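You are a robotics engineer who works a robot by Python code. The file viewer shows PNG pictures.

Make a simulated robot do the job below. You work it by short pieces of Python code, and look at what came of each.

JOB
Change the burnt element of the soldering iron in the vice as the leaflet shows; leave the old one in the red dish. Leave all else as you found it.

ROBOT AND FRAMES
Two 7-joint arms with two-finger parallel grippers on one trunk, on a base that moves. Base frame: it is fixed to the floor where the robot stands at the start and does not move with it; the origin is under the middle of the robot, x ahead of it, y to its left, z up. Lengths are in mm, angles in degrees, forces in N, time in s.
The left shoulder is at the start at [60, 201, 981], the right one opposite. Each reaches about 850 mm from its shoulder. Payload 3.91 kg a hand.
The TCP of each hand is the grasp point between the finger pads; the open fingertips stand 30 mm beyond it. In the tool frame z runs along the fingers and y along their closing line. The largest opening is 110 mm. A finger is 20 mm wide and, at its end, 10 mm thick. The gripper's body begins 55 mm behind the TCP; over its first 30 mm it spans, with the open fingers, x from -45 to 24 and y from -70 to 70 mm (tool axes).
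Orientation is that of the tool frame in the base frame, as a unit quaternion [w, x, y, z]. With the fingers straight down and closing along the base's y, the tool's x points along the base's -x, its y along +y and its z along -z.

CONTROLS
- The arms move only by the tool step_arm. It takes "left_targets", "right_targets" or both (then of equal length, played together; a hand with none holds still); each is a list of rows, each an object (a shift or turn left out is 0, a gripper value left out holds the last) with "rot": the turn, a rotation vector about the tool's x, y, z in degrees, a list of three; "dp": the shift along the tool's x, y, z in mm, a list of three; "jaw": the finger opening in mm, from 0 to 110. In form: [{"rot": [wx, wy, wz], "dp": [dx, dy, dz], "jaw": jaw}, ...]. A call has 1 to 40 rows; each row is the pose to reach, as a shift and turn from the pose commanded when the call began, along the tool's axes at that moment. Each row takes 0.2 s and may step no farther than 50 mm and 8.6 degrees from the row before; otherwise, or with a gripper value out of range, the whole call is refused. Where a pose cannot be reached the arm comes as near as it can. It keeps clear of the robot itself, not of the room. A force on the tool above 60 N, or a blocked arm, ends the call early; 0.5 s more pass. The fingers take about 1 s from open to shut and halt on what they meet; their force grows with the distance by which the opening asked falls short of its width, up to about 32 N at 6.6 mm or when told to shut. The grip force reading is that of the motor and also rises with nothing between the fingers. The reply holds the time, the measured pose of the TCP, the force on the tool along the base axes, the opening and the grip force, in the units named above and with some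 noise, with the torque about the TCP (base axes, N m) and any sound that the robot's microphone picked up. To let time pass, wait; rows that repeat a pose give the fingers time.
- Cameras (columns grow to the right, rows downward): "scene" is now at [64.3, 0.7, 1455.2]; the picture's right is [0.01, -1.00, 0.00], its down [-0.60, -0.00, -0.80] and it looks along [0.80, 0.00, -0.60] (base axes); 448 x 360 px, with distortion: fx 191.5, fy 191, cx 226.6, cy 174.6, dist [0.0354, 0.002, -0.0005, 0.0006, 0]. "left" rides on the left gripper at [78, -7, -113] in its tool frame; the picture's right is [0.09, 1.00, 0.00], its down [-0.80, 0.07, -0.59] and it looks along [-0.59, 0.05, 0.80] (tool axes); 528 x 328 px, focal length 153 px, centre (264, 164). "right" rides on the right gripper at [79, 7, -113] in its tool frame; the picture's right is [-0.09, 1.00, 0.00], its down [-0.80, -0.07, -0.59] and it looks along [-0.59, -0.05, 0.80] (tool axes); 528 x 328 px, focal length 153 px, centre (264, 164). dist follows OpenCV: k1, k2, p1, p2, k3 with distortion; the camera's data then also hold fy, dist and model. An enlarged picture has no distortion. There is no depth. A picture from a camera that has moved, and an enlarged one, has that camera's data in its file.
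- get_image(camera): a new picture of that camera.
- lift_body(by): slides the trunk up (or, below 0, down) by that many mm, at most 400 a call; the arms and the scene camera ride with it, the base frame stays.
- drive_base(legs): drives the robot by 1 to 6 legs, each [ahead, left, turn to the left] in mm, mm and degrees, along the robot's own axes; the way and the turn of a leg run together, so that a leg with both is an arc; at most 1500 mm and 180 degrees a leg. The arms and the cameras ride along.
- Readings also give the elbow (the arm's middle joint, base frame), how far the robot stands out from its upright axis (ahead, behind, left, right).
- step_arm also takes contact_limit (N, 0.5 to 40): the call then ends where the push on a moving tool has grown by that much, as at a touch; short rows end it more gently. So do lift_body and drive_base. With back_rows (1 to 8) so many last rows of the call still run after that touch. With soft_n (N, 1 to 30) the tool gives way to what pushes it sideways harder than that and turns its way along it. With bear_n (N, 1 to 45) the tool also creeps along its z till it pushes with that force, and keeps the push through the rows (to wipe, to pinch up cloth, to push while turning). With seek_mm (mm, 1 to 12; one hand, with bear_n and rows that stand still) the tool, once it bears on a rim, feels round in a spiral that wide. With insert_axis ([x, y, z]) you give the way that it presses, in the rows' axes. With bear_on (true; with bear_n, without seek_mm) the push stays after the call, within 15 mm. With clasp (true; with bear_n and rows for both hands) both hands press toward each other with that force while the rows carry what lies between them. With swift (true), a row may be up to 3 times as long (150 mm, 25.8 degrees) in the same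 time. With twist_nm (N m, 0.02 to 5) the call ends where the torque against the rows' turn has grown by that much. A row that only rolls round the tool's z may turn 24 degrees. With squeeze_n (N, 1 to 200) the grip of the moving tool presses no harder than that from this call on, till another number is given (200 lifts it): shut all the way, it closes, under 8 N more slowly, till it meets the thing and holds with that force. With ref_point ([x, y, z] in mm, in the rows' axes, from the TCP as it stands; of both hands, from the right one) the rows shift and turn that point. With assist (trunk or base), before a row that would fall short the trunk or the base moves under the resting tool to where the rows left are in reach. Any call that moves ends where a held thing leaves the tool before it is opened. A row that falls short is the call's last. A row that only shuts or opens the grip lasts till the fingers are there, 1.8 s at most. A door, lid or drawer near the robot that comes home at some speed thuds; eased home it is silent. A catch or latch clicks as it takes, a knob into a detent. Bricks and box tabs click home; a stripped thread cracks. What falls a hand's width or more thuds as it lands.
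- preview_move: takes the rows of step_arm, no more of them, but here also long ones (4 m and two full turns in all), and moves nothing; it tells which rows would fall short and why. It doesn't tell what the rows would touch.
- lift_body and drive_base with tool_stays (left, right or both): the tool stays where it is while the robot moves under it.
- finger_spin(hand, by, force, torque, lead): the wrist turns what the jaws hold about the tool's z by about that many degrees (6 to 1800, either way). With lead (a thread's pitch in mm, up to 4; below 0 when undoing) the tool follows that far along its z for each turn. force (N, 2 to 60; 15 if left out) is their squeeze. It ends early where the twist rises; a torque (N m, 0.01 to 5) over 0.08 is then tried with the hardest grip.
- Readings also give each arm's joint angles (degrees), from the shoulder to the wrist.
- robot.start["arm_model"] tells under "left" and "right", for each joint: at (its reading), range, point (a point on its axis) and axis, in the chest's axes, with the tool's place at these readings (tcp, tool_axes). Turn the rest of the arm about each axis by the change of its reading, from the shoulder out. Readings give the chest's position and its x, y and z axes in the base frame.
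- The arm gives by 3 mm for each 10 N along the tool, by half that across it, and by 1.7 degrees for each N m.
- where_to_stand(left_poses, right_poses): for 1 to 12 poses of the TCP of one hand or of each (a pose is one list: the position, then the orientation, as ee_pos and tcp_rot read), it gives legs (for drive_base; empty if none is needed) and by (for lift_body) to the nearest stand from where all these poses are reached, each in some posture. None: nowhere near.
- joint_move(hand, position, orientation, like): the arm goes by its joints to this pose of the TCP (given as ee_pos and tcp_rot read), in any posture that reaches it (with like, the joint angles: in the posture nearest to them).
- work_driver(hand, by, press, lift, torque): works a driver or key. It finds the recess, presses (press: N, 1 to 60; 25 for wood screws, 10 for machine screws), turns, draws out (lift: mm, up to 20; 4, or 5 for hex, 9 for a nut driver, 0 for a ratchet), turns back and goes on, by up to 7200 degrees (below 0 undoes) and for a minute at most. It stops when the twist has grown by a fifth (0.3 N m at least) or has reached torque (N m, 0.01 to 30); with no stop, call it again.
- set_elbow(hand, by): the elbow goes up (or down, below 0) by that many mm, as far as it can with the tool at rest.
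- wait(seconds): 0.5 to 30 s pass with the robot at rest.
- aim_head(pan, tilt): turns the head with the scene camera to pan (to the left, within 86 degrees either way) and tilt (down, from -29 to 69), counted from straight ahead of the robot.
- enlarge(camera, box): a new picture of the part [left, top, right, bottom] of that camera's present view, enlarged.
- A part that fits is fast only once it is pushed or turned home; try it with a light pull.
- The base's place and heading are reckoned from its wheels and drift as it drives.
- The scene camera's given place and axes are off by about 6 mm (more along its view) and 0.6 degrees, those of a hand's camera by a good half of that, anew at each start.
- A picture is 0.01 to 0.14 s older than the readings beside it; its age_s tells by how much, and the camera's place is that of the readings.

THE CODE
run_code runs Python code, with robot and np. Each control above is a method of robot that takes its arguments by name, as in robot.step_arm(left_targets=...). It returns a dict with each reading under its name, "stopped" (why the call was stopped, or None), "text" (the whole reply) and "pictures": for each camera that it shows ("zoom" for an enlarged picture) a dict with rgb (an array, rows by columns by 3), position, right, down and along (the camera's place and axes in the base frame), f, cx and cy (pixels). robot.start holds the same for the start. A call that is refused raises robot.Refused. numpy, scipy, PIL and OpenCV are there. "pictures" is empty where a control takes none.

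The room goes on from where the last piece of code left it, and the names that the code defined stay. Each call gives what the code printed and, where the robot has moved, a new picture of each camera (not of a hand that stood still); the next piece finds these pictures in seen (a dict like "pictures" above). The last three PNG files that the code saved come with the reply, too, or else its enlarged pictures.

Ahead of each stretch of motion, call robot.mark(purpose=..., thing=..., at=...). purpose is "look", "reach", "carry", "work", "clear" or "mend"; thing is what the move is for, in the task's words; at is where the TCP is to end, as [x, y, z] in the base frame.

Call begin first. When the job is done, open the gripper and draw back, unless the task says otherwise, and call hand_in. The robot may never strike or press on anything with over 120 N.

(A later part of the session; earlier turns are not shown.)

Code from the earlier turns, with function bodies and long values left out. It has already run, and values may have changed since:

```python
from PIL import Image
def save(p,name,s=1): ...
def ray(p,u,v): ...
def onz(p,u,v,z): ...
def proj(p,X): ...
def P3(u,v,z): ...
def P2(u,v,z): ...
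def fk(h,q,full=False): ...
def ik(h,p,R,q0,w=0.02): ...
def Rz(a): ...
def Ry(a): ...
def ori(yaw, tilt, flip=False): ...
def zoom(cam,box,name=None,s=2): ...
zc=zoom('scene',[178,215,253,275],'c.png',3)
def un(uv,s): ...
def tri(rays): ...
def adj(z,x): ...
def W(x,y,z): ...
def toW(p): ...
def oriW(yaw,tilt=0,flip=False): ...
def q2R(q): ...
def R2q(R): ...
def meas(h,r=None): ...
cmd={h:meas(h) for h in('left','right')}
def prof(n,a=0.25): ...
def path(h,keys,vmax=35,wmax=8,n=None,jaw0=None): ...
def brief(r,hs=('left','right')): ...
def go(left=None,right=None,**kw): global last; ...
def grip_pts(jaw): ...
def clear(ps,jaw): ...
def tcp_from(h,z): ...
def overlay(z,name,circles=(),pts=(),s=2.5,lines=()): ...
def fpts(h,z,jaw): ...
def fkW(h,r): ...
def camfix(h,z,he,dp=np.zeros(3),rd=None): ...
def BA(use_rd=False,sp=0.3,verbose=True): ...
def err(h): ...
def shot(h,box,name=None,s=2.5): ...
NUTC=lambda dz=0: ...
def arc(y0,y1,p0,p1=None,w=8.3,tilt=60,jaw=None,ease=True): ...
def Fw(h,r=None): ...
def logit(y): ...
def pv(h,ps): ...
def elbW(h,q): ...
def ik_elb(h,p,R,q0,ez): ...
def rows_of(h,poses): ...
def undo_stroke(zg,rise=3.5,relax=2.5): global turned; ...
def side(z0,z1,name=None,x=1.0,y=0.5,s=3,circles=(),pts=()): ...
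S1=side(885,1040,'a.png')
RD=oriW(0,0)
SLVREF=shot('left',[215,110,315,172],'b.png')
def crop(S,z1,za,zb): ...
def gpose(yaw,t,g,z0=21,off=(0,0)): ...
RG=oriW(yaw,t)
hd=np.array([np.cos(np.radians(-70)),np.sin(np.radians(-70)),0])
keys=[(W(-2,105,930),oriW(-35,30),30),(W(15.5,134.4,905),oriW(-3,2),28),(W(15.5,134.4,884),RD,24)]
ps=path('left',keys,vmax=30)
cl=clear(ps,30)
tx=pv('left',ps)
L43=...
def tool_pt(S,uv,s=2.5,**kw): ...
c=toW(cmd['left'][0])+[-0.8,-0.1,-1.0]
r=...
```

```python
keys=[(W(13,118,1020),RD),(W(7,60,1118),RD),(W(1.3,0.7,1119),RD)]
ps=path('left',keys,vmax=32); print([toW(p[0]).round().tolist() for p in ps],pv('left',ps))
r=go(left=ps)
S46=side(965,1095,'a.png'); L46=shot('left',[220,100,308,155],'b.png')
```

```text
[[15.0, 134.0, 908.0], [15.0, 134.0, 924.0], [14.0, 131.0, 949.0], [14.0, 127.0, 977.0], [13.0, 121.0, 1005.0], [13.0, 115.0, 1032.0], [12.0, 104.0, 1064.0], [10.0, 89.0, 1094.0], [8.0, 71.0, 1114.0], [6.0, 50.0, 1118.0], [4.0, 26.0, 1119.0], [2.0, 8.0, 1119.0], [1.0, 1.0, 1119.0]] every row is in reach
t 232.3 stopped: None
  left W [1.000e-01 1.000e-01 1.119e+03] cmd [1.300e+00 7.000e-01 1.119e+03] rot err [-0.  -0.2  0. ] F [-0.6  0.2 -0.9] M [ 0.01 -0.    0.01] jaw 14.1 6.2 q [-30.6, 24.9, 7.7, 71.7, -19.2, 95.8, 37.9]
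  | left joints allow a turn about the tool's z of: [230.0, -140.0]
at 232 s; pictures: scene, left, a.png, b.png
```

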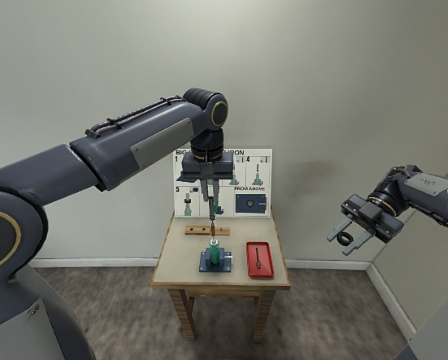

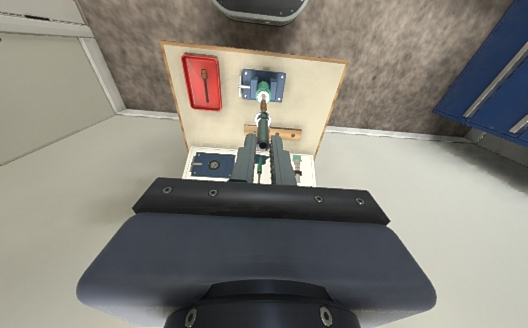

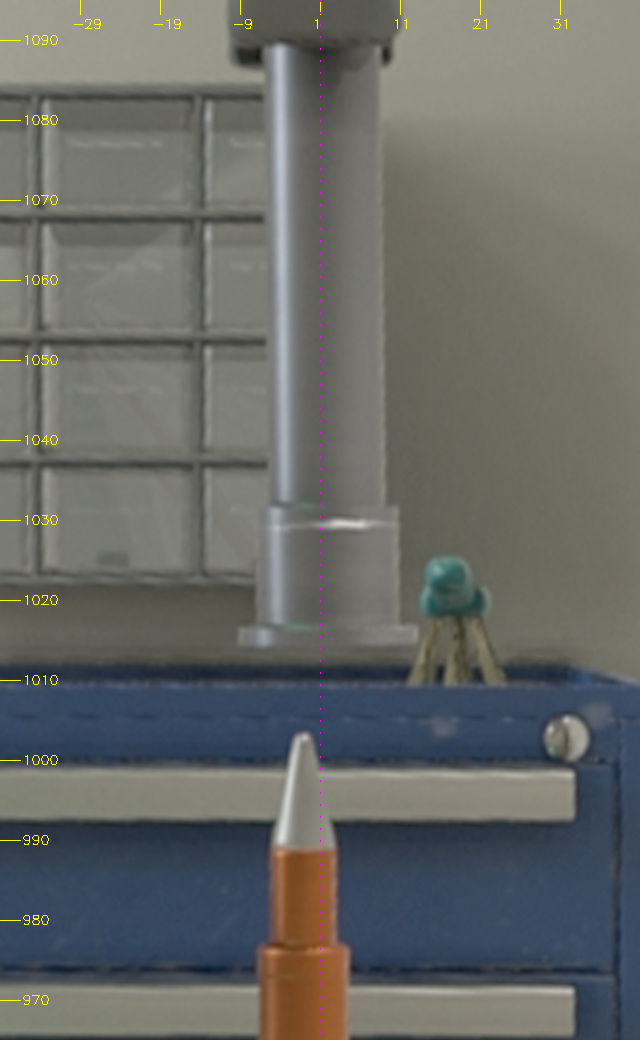

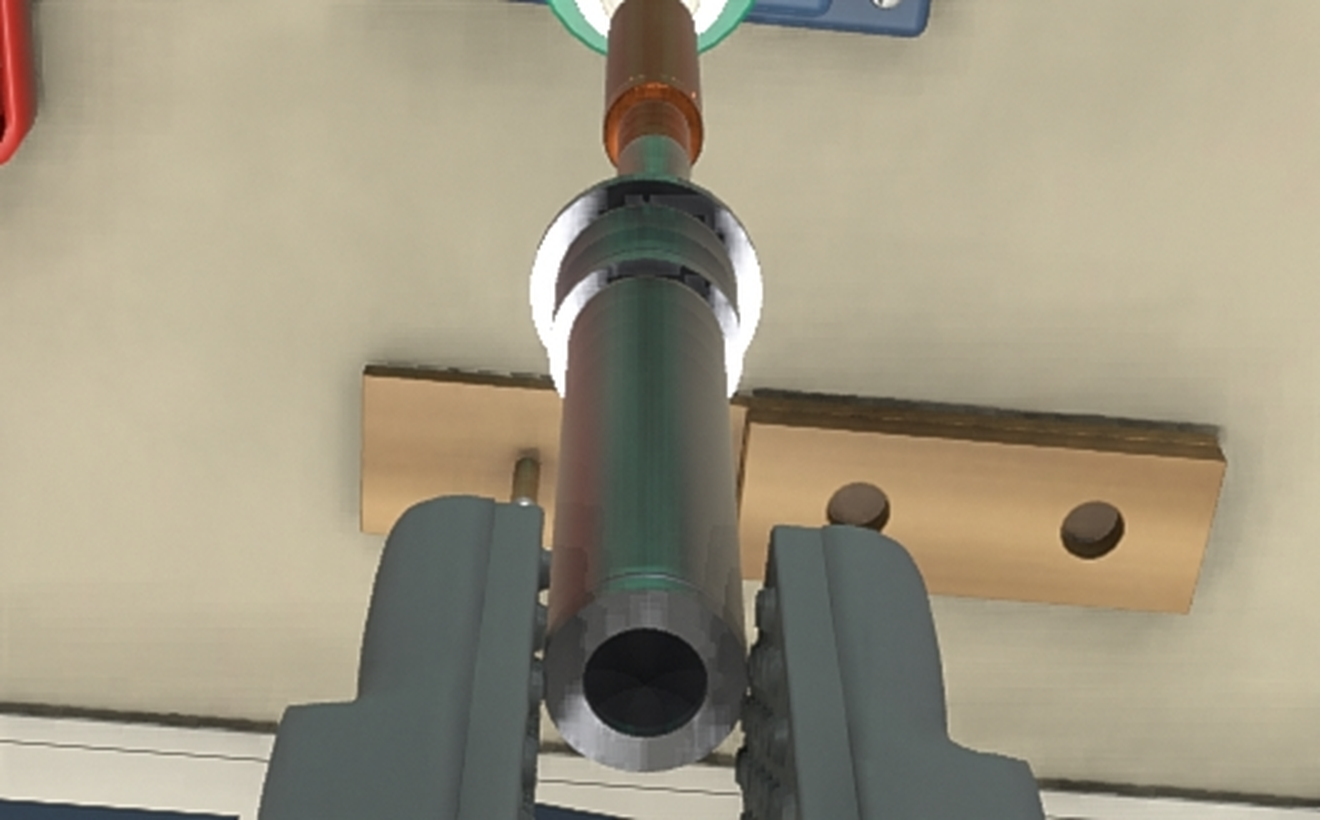

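```python
robot.mark(purpose='work',thing='sleeve: slide over the tip',at=W(-1,0.7,1040).tolist())
c=toW(cmd['left'][0])+[-2.7,0.6,0]
r=go(left=[(W(*(c-[0,0,d])),RD) for d in (4,12,21,29,34)])
S47=side(930,1065,'a.png'); L47=shot('left',[220,95,308,150],'b.png')
```

```text
t 233.8 stopped: None
  left W [  -2.1    1.6 1084.8] cmd [  -1.4    1.3 1085. ] rot err [-0.  -0.2 -0.1] F [-0.6  0.7 -0.5] M [ 0.   -0.02 -0.04] jaw 14.1 5.6 q [-29.5, 24.1, 7.4, 78.7, -19.2, 89.6, 38.6]
  | left joints allow a turn about the tool's z of: [240.0, -140.0]
at 234 s; pictures: scene, left, a.png, b.png
```

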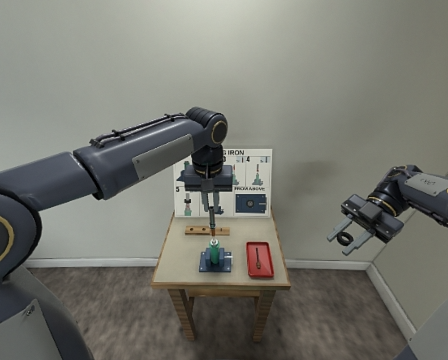

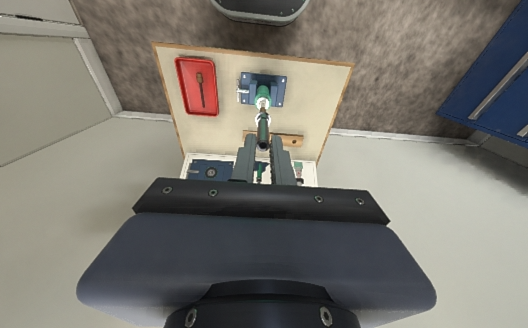

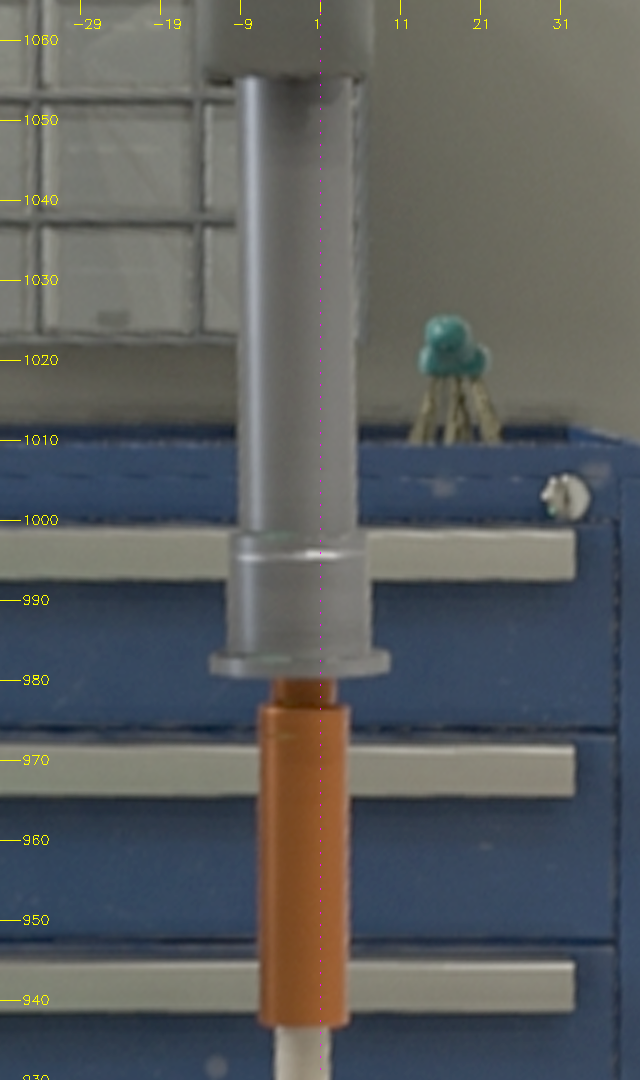

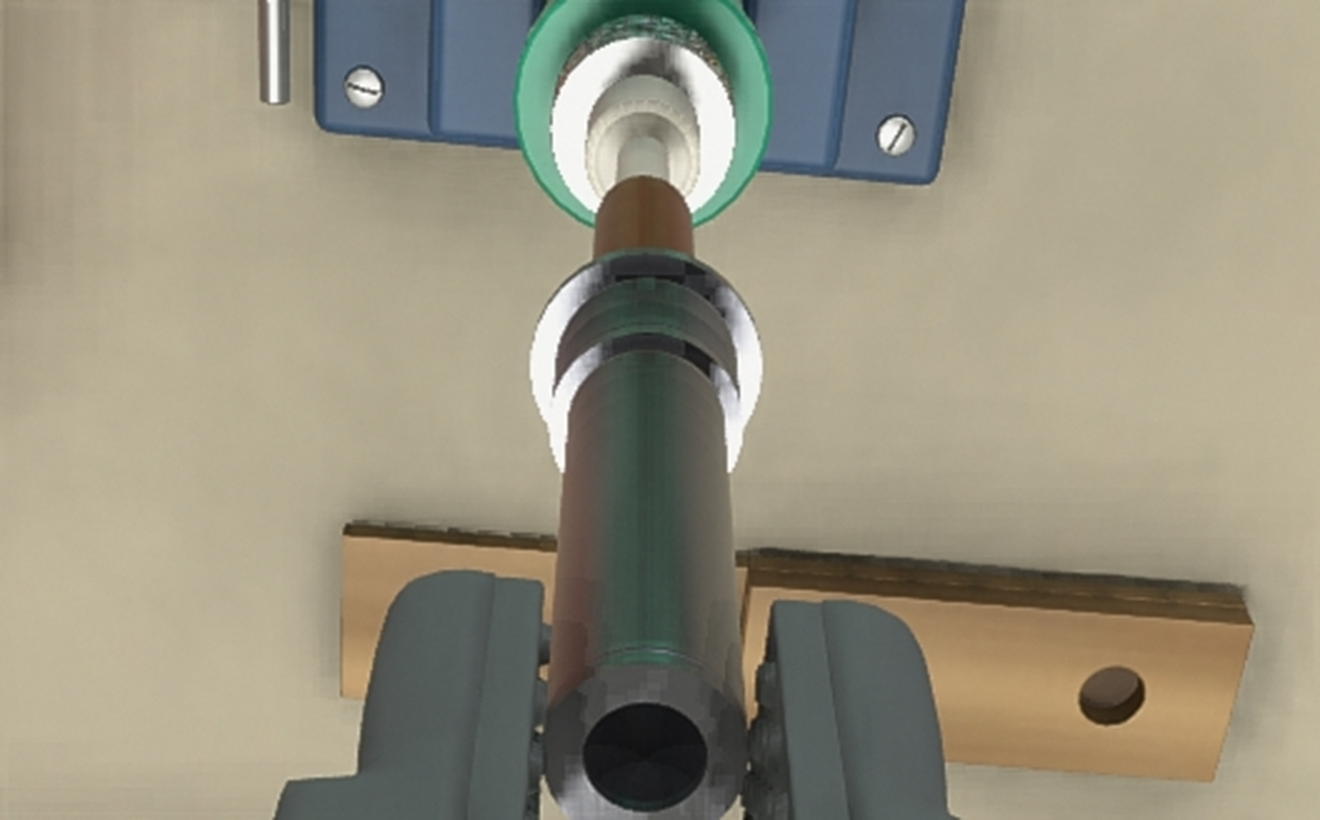

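```python
c=toW(cmd['left'][0])+[0.5,-0.1,0]
r=go(left=[(W(*(c-[0,0,d])),RD) for d in (3,8,13,17,21,25)],contact_limit=2.2)
S48=side(905,1040,'a.png'); L48=shot('left',[220,95,308,150],'b.png')
```

```text
t 235.4 stopped: None
  left W [-2.9000e+00  6.0000e-01  1.0603e+03] cmd [-9.00e-01  1.20e+00  1.06e+03] rot err [-0.  -0.2  0. ] F [-0.5 -0.  -0.3] M [ 0.02 -0.02  0.02] jaw 14.1 6.1 q [-28.8, 24.4, 7.0, 82.6, -19.4, 85.2, 39.1]
  | left joints allow a turn about the tool's z of: [240.0, -140.0]
at 235 s; pictures: scene, left, a.png, b.png
```

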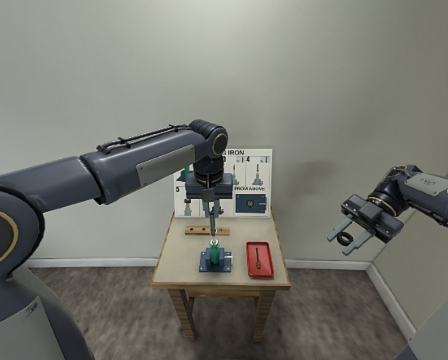

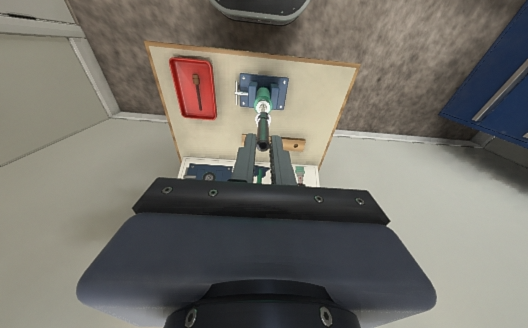

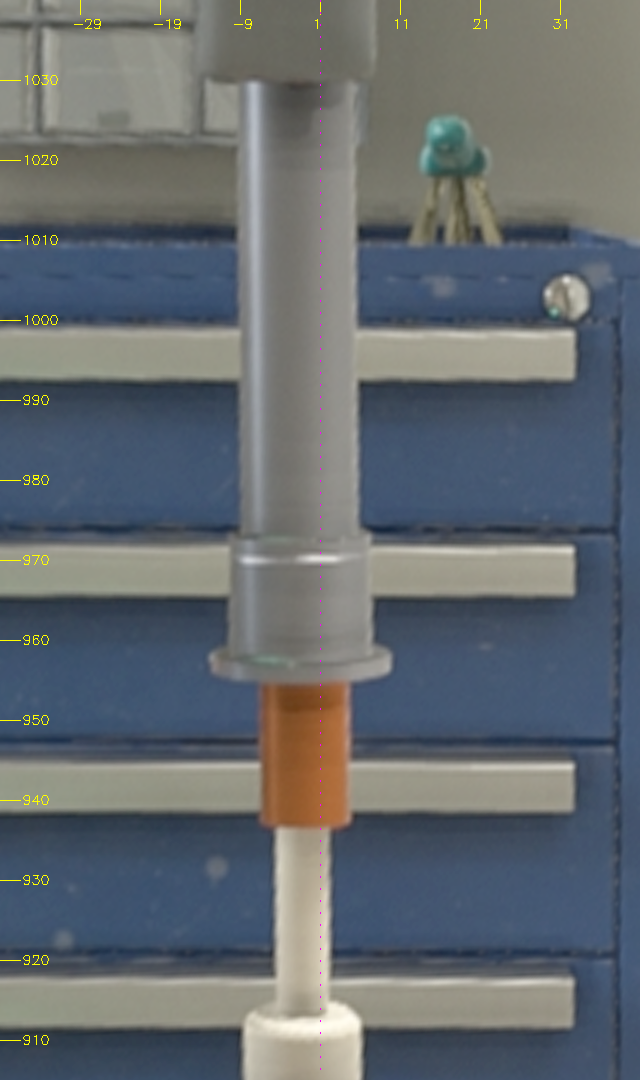

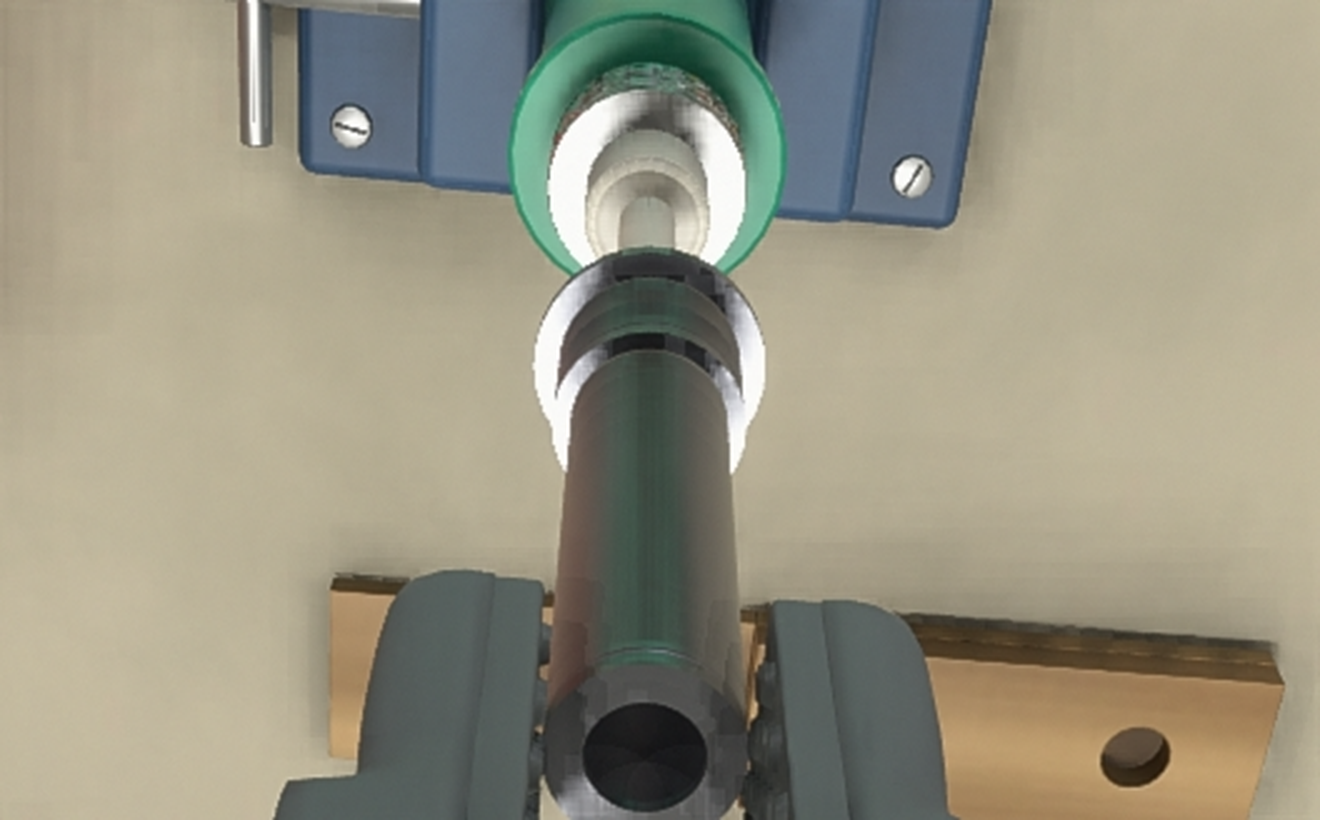

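```python
c=toW(cmd['left'][0])+[0.7,0.0,0]
r=go(left=[(W(*(c-[0,0,d])),RD) for d in (4,11,18,24)])
S49=side(885,1020,'a.png'); L49=shot('left',[220,95,308,150],'b.png')
```

```text
t 236.8 stopped: None
  left W [1.0000e-01 1.3000e+00 1.0366e+03] cmd [-2.000e-01  1.200e+00  1.036e+03] rot err [-0.  -0.2  0. ] F [ 0.6  0.1 -0.7] M [-0.01 -0.01 -0.05] jaw 14.1 5.8 q [-27.9, 25.0, 6.6, 86.2, -19.7, 80.8, 39.2]
  | left joints allow a turn about the tool's z of: [240.0, -140.0]
at 237 s; pictures: scene, left, a.png, b.png
```

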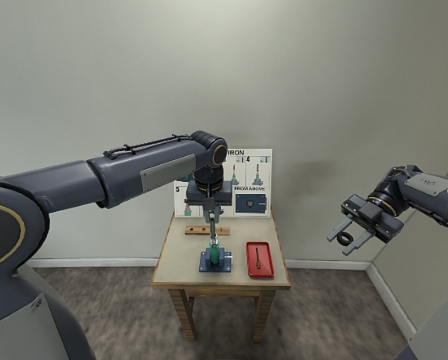

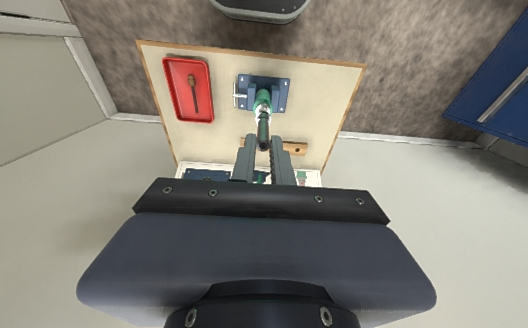

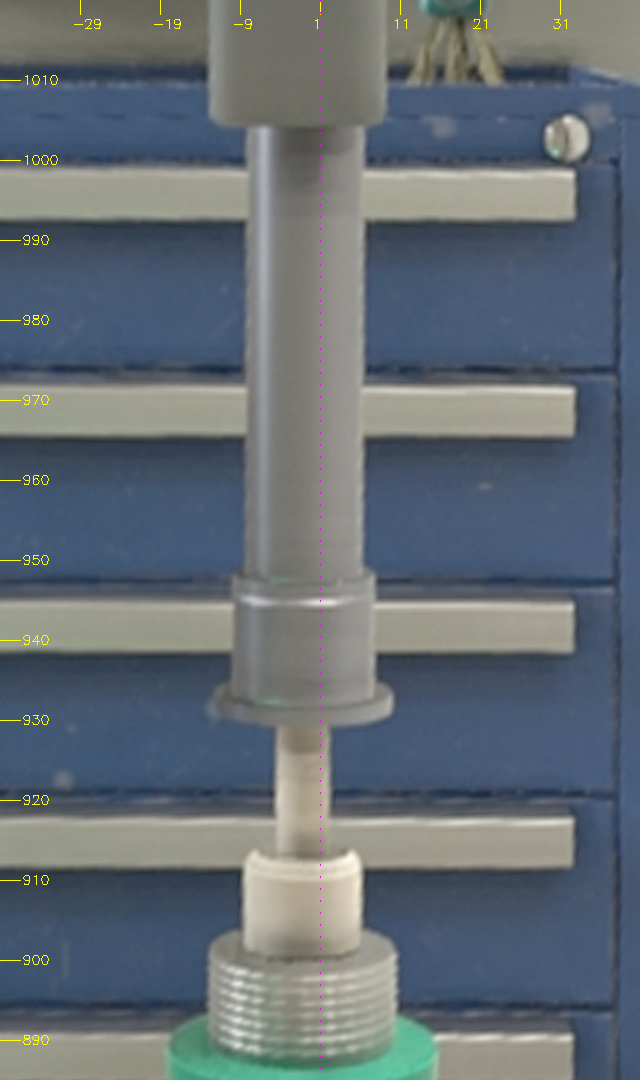

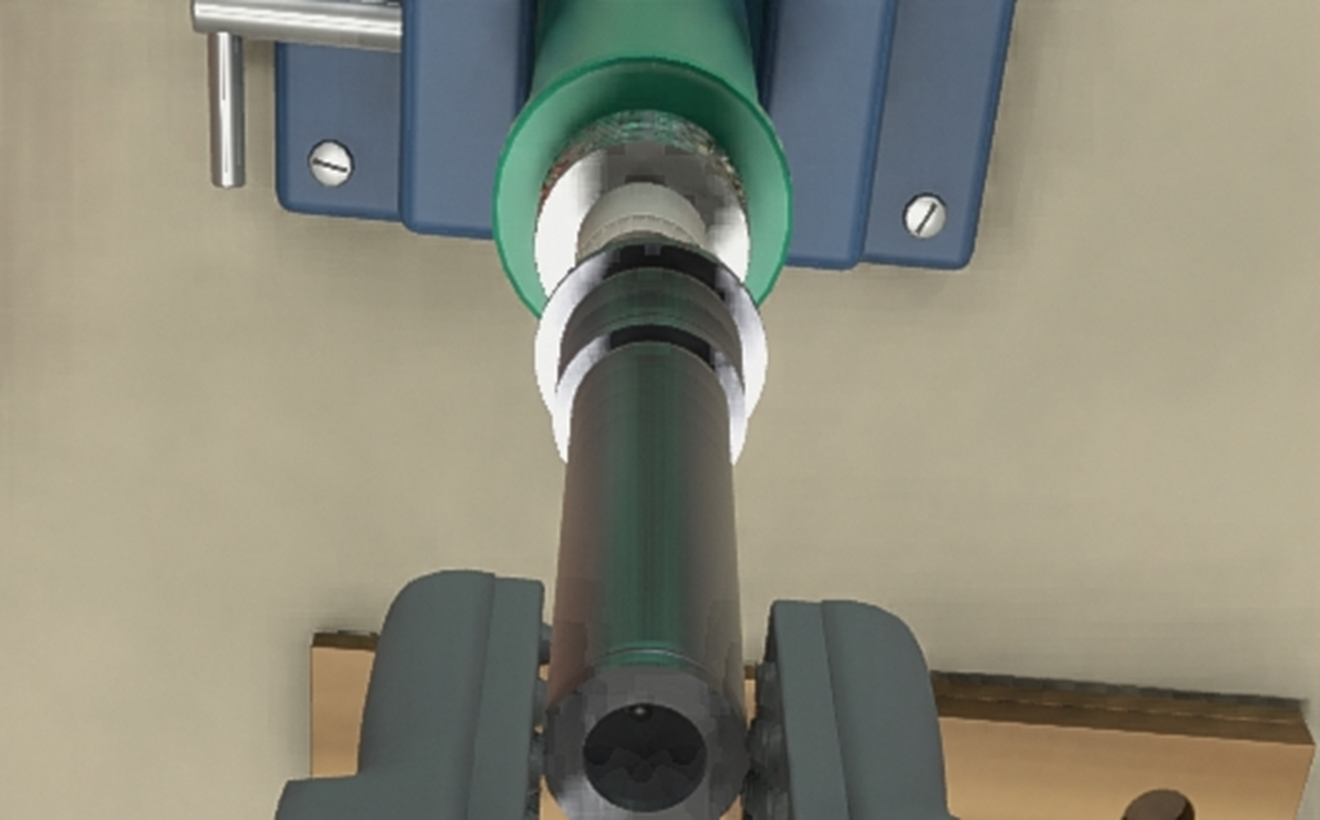

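```python
c=toW(cmd['left'][0])
r=go(left=[(W(*c),RD,28),(W(*(c+[0,0,6])),RD,28),(W(*(c+[0,0,14])),RD,28)])
S50=side(885,1020); L50=shot('left',[215,95,315,157],'b.png')
Image.fromarray(np.hstack([S50['im'],S1['im'][int(20*8):int(20*8)+S50['im'].shape[0]]])).save('a.png')
```

```text
t 238.4 stopped: None
  left W [-7.0000e-01  2.6000e+00  1.0502e+03] cmd [-2.00e-01  1.20e+00  1.05e+03] rot err [-0.  -0.1 -0.1] F [-0.3  0.2  0.3] M [-0.02  0.01  0.  ] jaw 28.1 0.1 q [-28.3, 24.7, 6.8, 84.0, -19.4, 83.5, 38.9]
  | left joints allow a turn about the tool's z of: [240.0, -140.0]
at 238 s; pictures: scene, left, b.png, a.png
```

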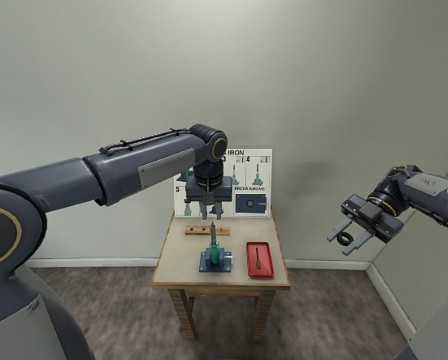

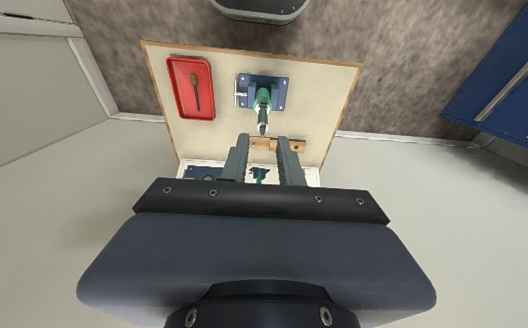

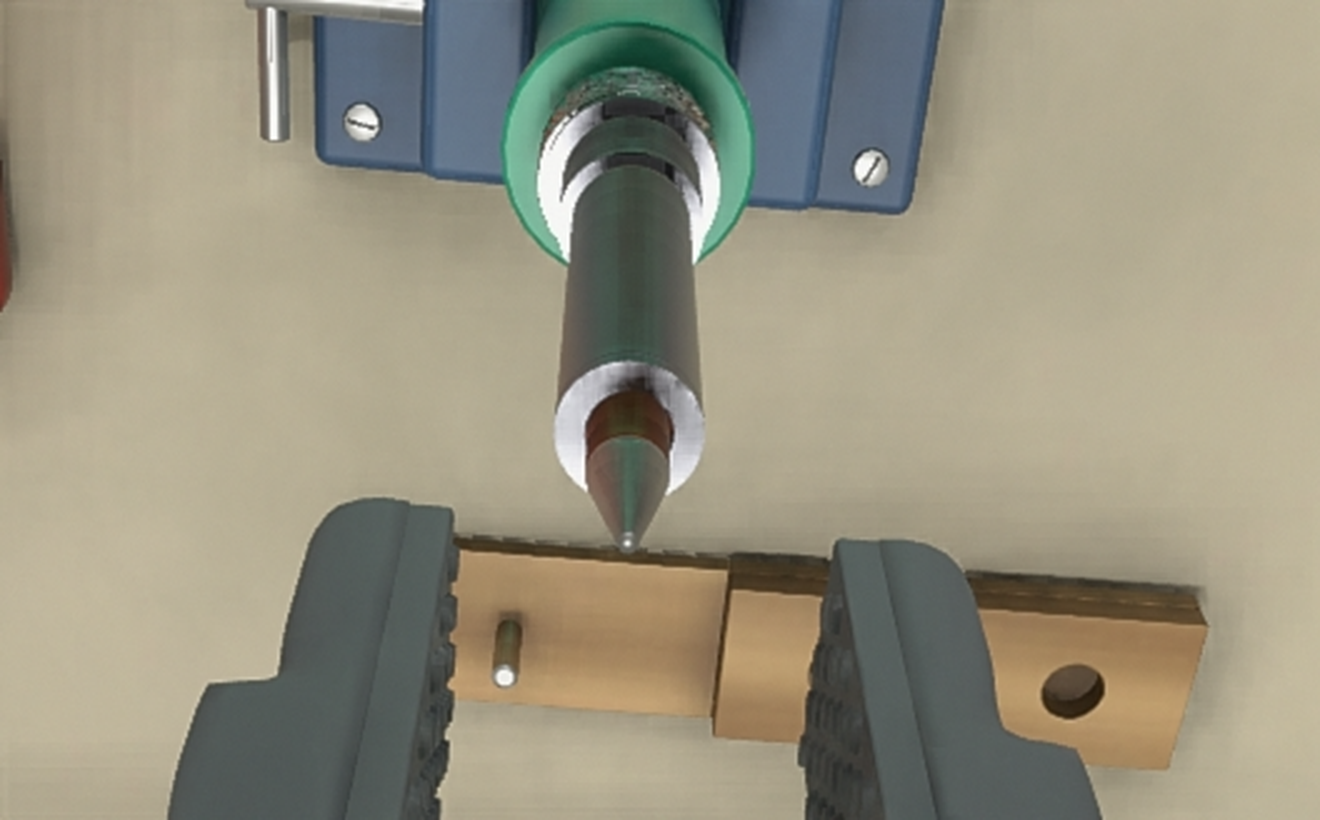

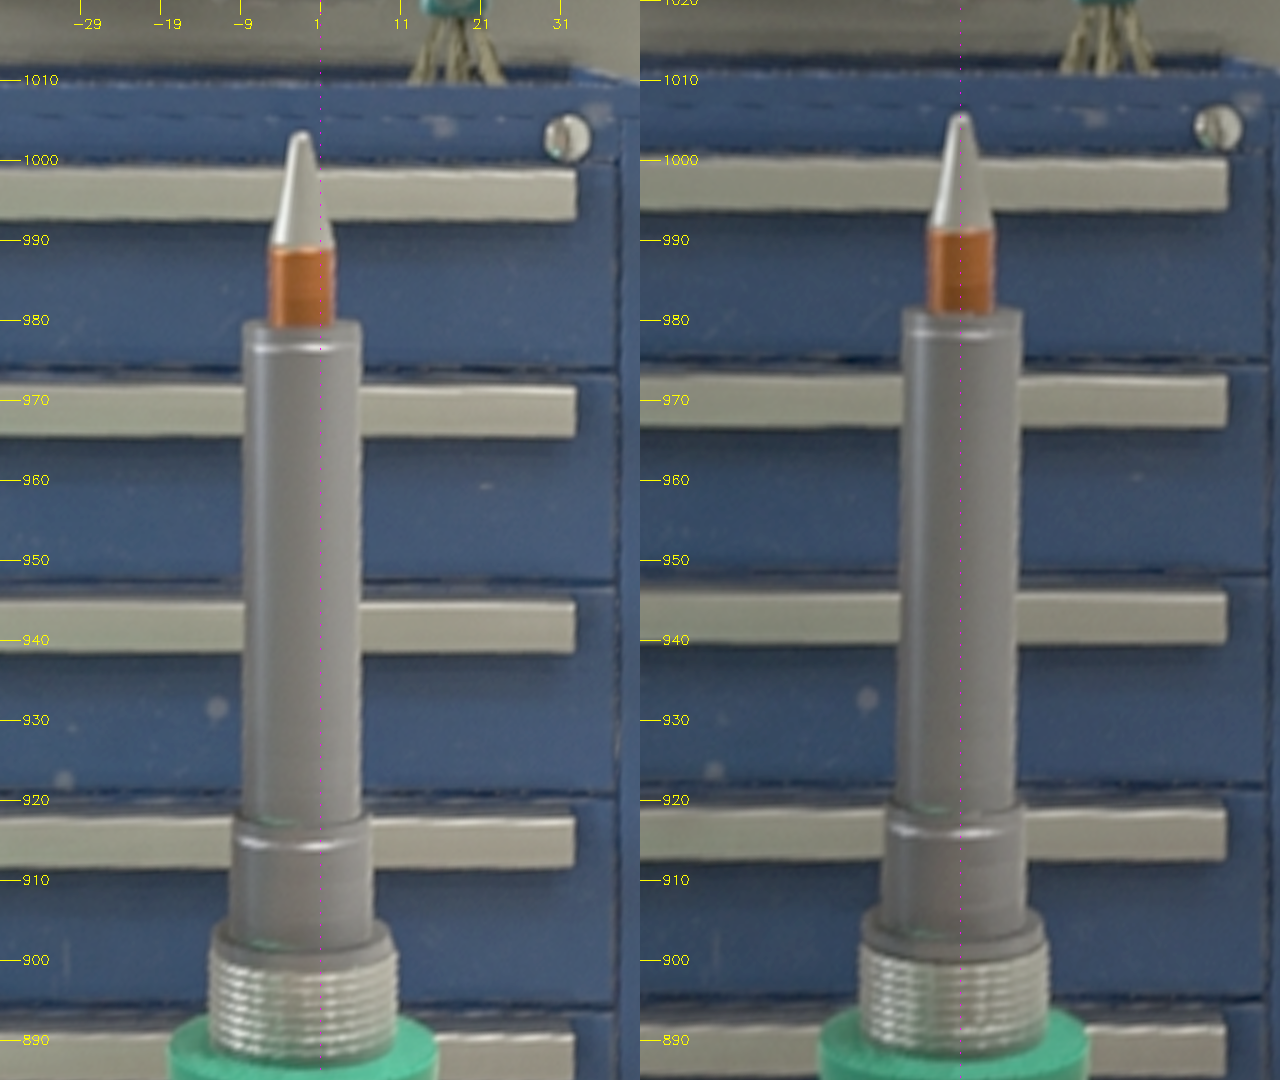

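```python
robot.mark(purpose='clear',thing='sleeve',at=W(40,190,1152).tolist())
r=go(left=path('left',[(W(8,40,1100),RD,34),(W(40,190,1152),RD,40)],vmax=40))
zNow=zoom('scene',[178,215,253,275])
Image.fromarray(np.hstack([zc['rgb'][20:220,150:290],zNow['rgb'][20:220,150:290]]).astype(np.uint8)).resize((1120,800),Image.LANCZOS).save('c.png')
robot.mark(purpose='carry',thing='nut',at=W(1,0.5,912).tolist())
RN=oriW(146,60)
ps=path('right',[(W(-15,-80,1046),oriW(140,60)),(W(1.8,0.3,1040),RN),(W(1.8,0.3,1022),RN)],vmax=38)
tx=pv('right',ps); print(tx,[toW(p[0]).round().tolist() for p in ps],clear(ps,31))
if 'every row' in tx and clear(ps,31).min()>2:
    r=go(right=ps)
    N1=shot('right',[215,100,325,169],'a.png')
    u=proj(dict(f=153.,cx=264.,cy=164.,**{k:robot.get_image(camera='left')['pictures']['left'][k] for k in('position','right','down','along')}),W(0,0,1005)); print(u)
    NL1=shot('left',[u[0]-44,u[1]-27,u[0]+44,u[1]+28],'b.png')
```

```text
t 240.4 stopped: None
  left W [  39.9  187.4 1154. ] cmd [  40.  190. 1152.] rot err [-0.1 -0.6 -0.2] F [ 0.5  0.7 -0.1] M [-0.02  0.01 -0.03] jaw 40.0 0.1 q [-12.8, 18.8, 1.1, 62.2, -20.2, 102.5, 9.9]
  | left joints allow a turn about the tool's z of: [190.0, -170.0]
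every row is in reach [[-68.0, -323.0, 1036.0], [-65.0, -307.0, 1038.0], [-59.0, -282.0, 1040.0], [-52.0, -251.0, 1043.0], [-45.0, -219.0, 1044.0], [-38.0, -188.0, 1045.0], [-31.0, -156.0, 1046.0], [-25.0, -125.0, 1046.0], [-18.0, -93.0, 1046.0], [-10.0, -58.0, 1046.0], [-2.0, -19.0, 1044.0], [2.0, -0.0, 1041.0], [2.0, 0.0, 1031.0], [2.0, 0.0, 1022.0]] [198. 199. 202. 204. 180. 149. 119.  88.  58.  27.  18.  21.  14.   8.]
t 244.3 stopped: None
  right W [  -3.5    2.5 1020.6] cmd [1.800e+00 3.000e-01 1.022e+03] rot err [-0.3  0.1 -0.1] F [0.2 0.8 0.2] M [ 0.03  0.01 -0.02] jaw 31.2 32.2 q [-21.2, 50.6, -1.2, 64.0, -147.1, -105.2, 60.4]
  | right joints allow a turn about the tool's z of: [120.0, -240.0]
[136.72289493  70.14183921]
at 244 s; pictures: scene, right, left, c.png, a.png, b.png
```

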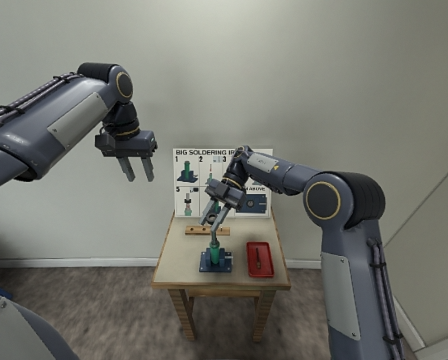

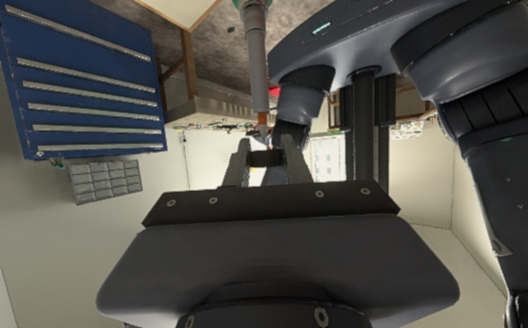

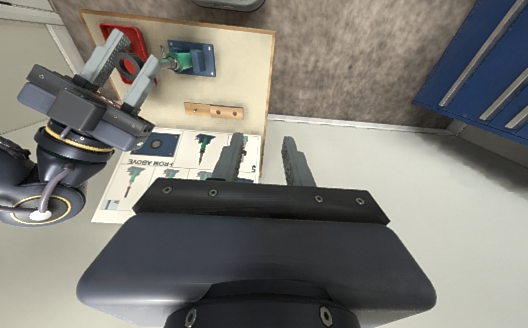

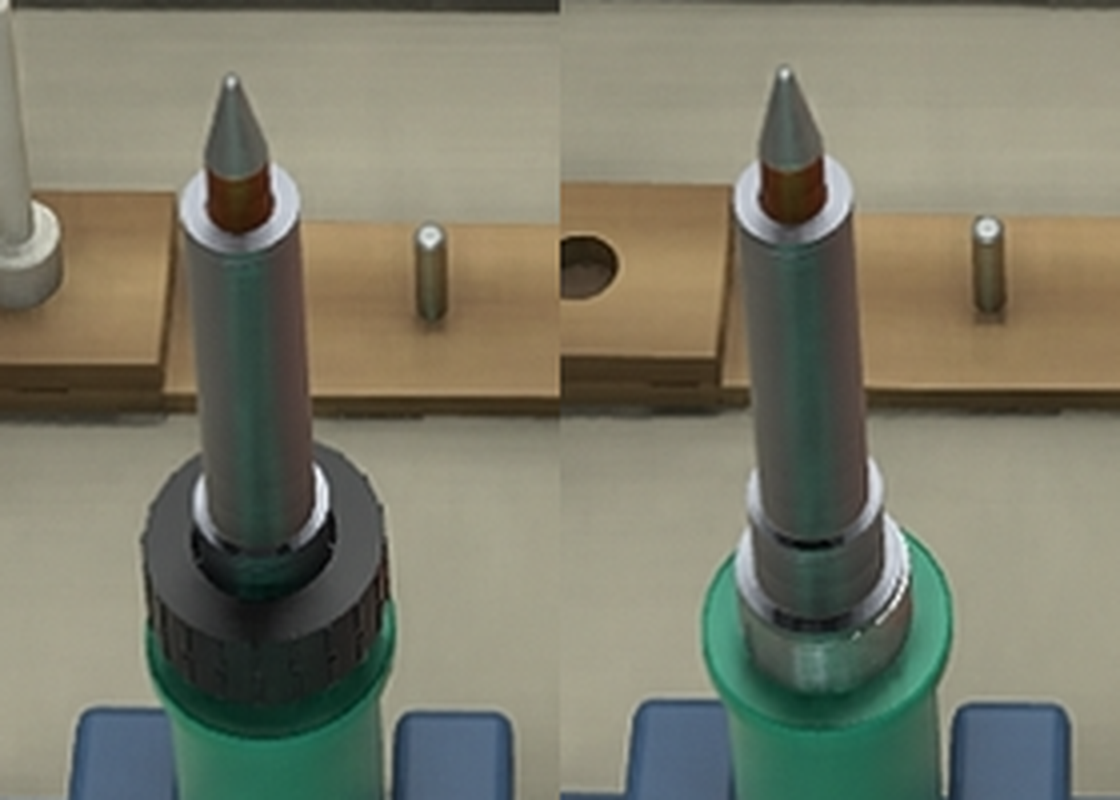

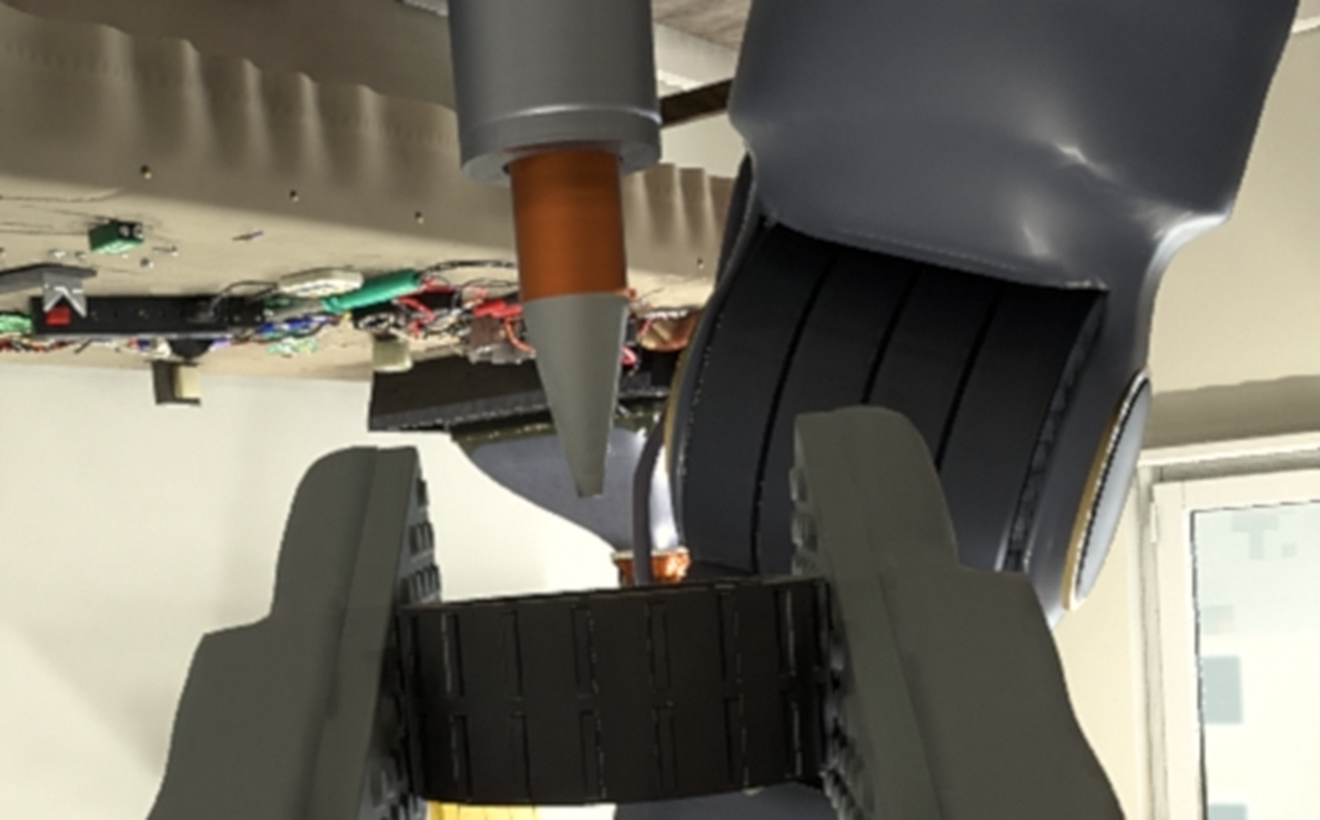

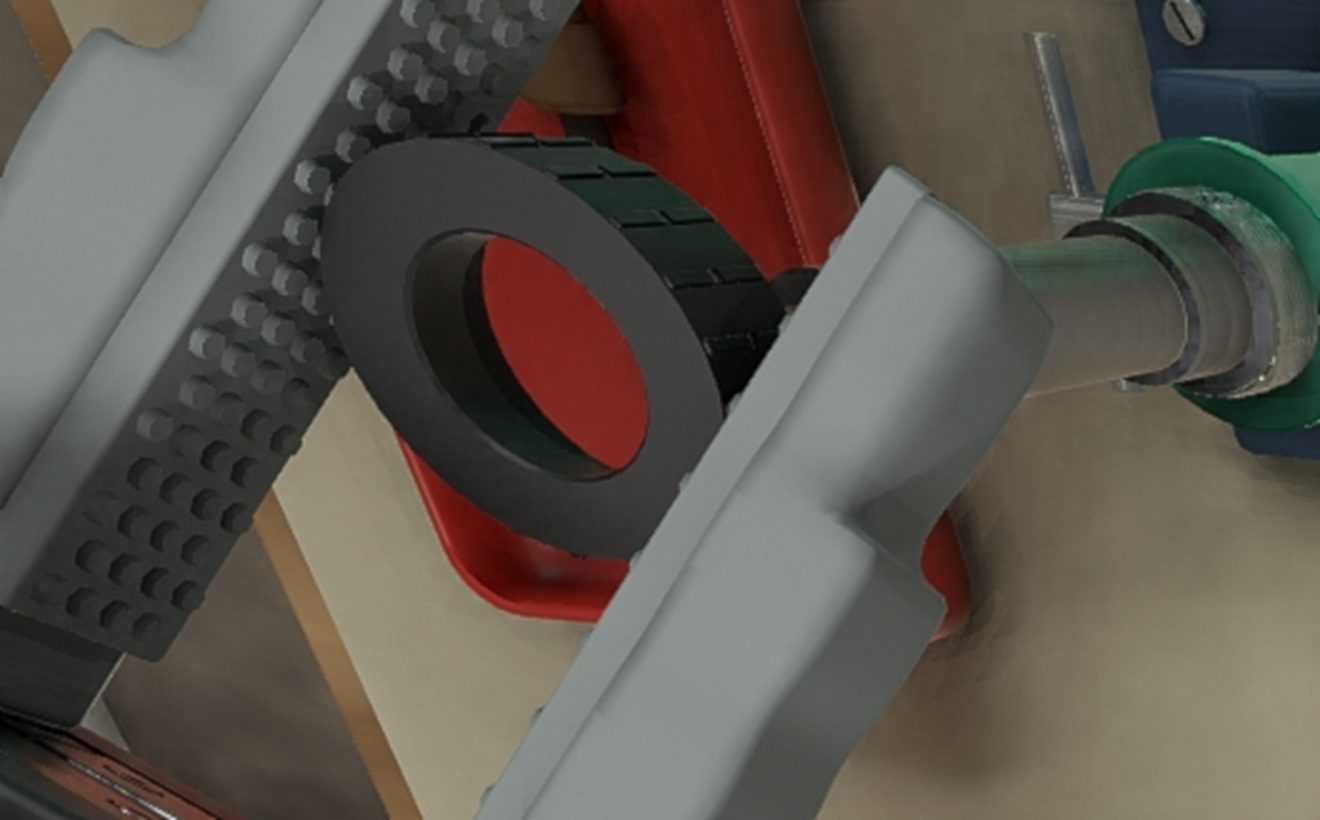

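```python
def lshot(X,name=None):
    c_=robot.get_image(camera='left')['pictures']['left']
    u=proj(dict(f=153.,cx=264.,cy=164.,**{k:c_[k] for k in('position','right','down','along')}),X)
    return shot('left',[u[0]-44,u[1]-27,u[0]+44,u[1]+28],name)
c=toW(cmd['right'][0])+[3.6,-1.2,0]
r=go(right=[(W(*(c+[-1,0.3,-2])),RN)]+[(W(*(c-[0,0,d])),RN) for d in (9,19,26)])
N2=shot('right',[215,100,325,169],'a.png'); NL2=lshot(W(0,0,995),'b.png')
zs=zoom('scene',[178,200,253,260]); Image.fromarray(zs['rgb'][90:290,110:310].astype(np.uint8)).resize((1000,1000),Image.LANCZOS).save('c.png')
```

```text
t 245.4 stopped: None
  right W [ -0.    4.3 994.4] cmd [ 5.40e+00 -9.00e-01  9.96e+02] rot err [-0.3  0.1 -0.1] F [ 0.2 -0.1  0.3] M [ 0.01 -0.01  0.  ] jaw 31.2 31.6 q [-19.7, 52.8, -0.4, 64.6, -148.5, -103.1, 58.4]
  | right joints allow a turn about the tool's z of: [120.0, -240.0]
at 245 s; pictures: scene, right, a.png, b.png, c.png
```

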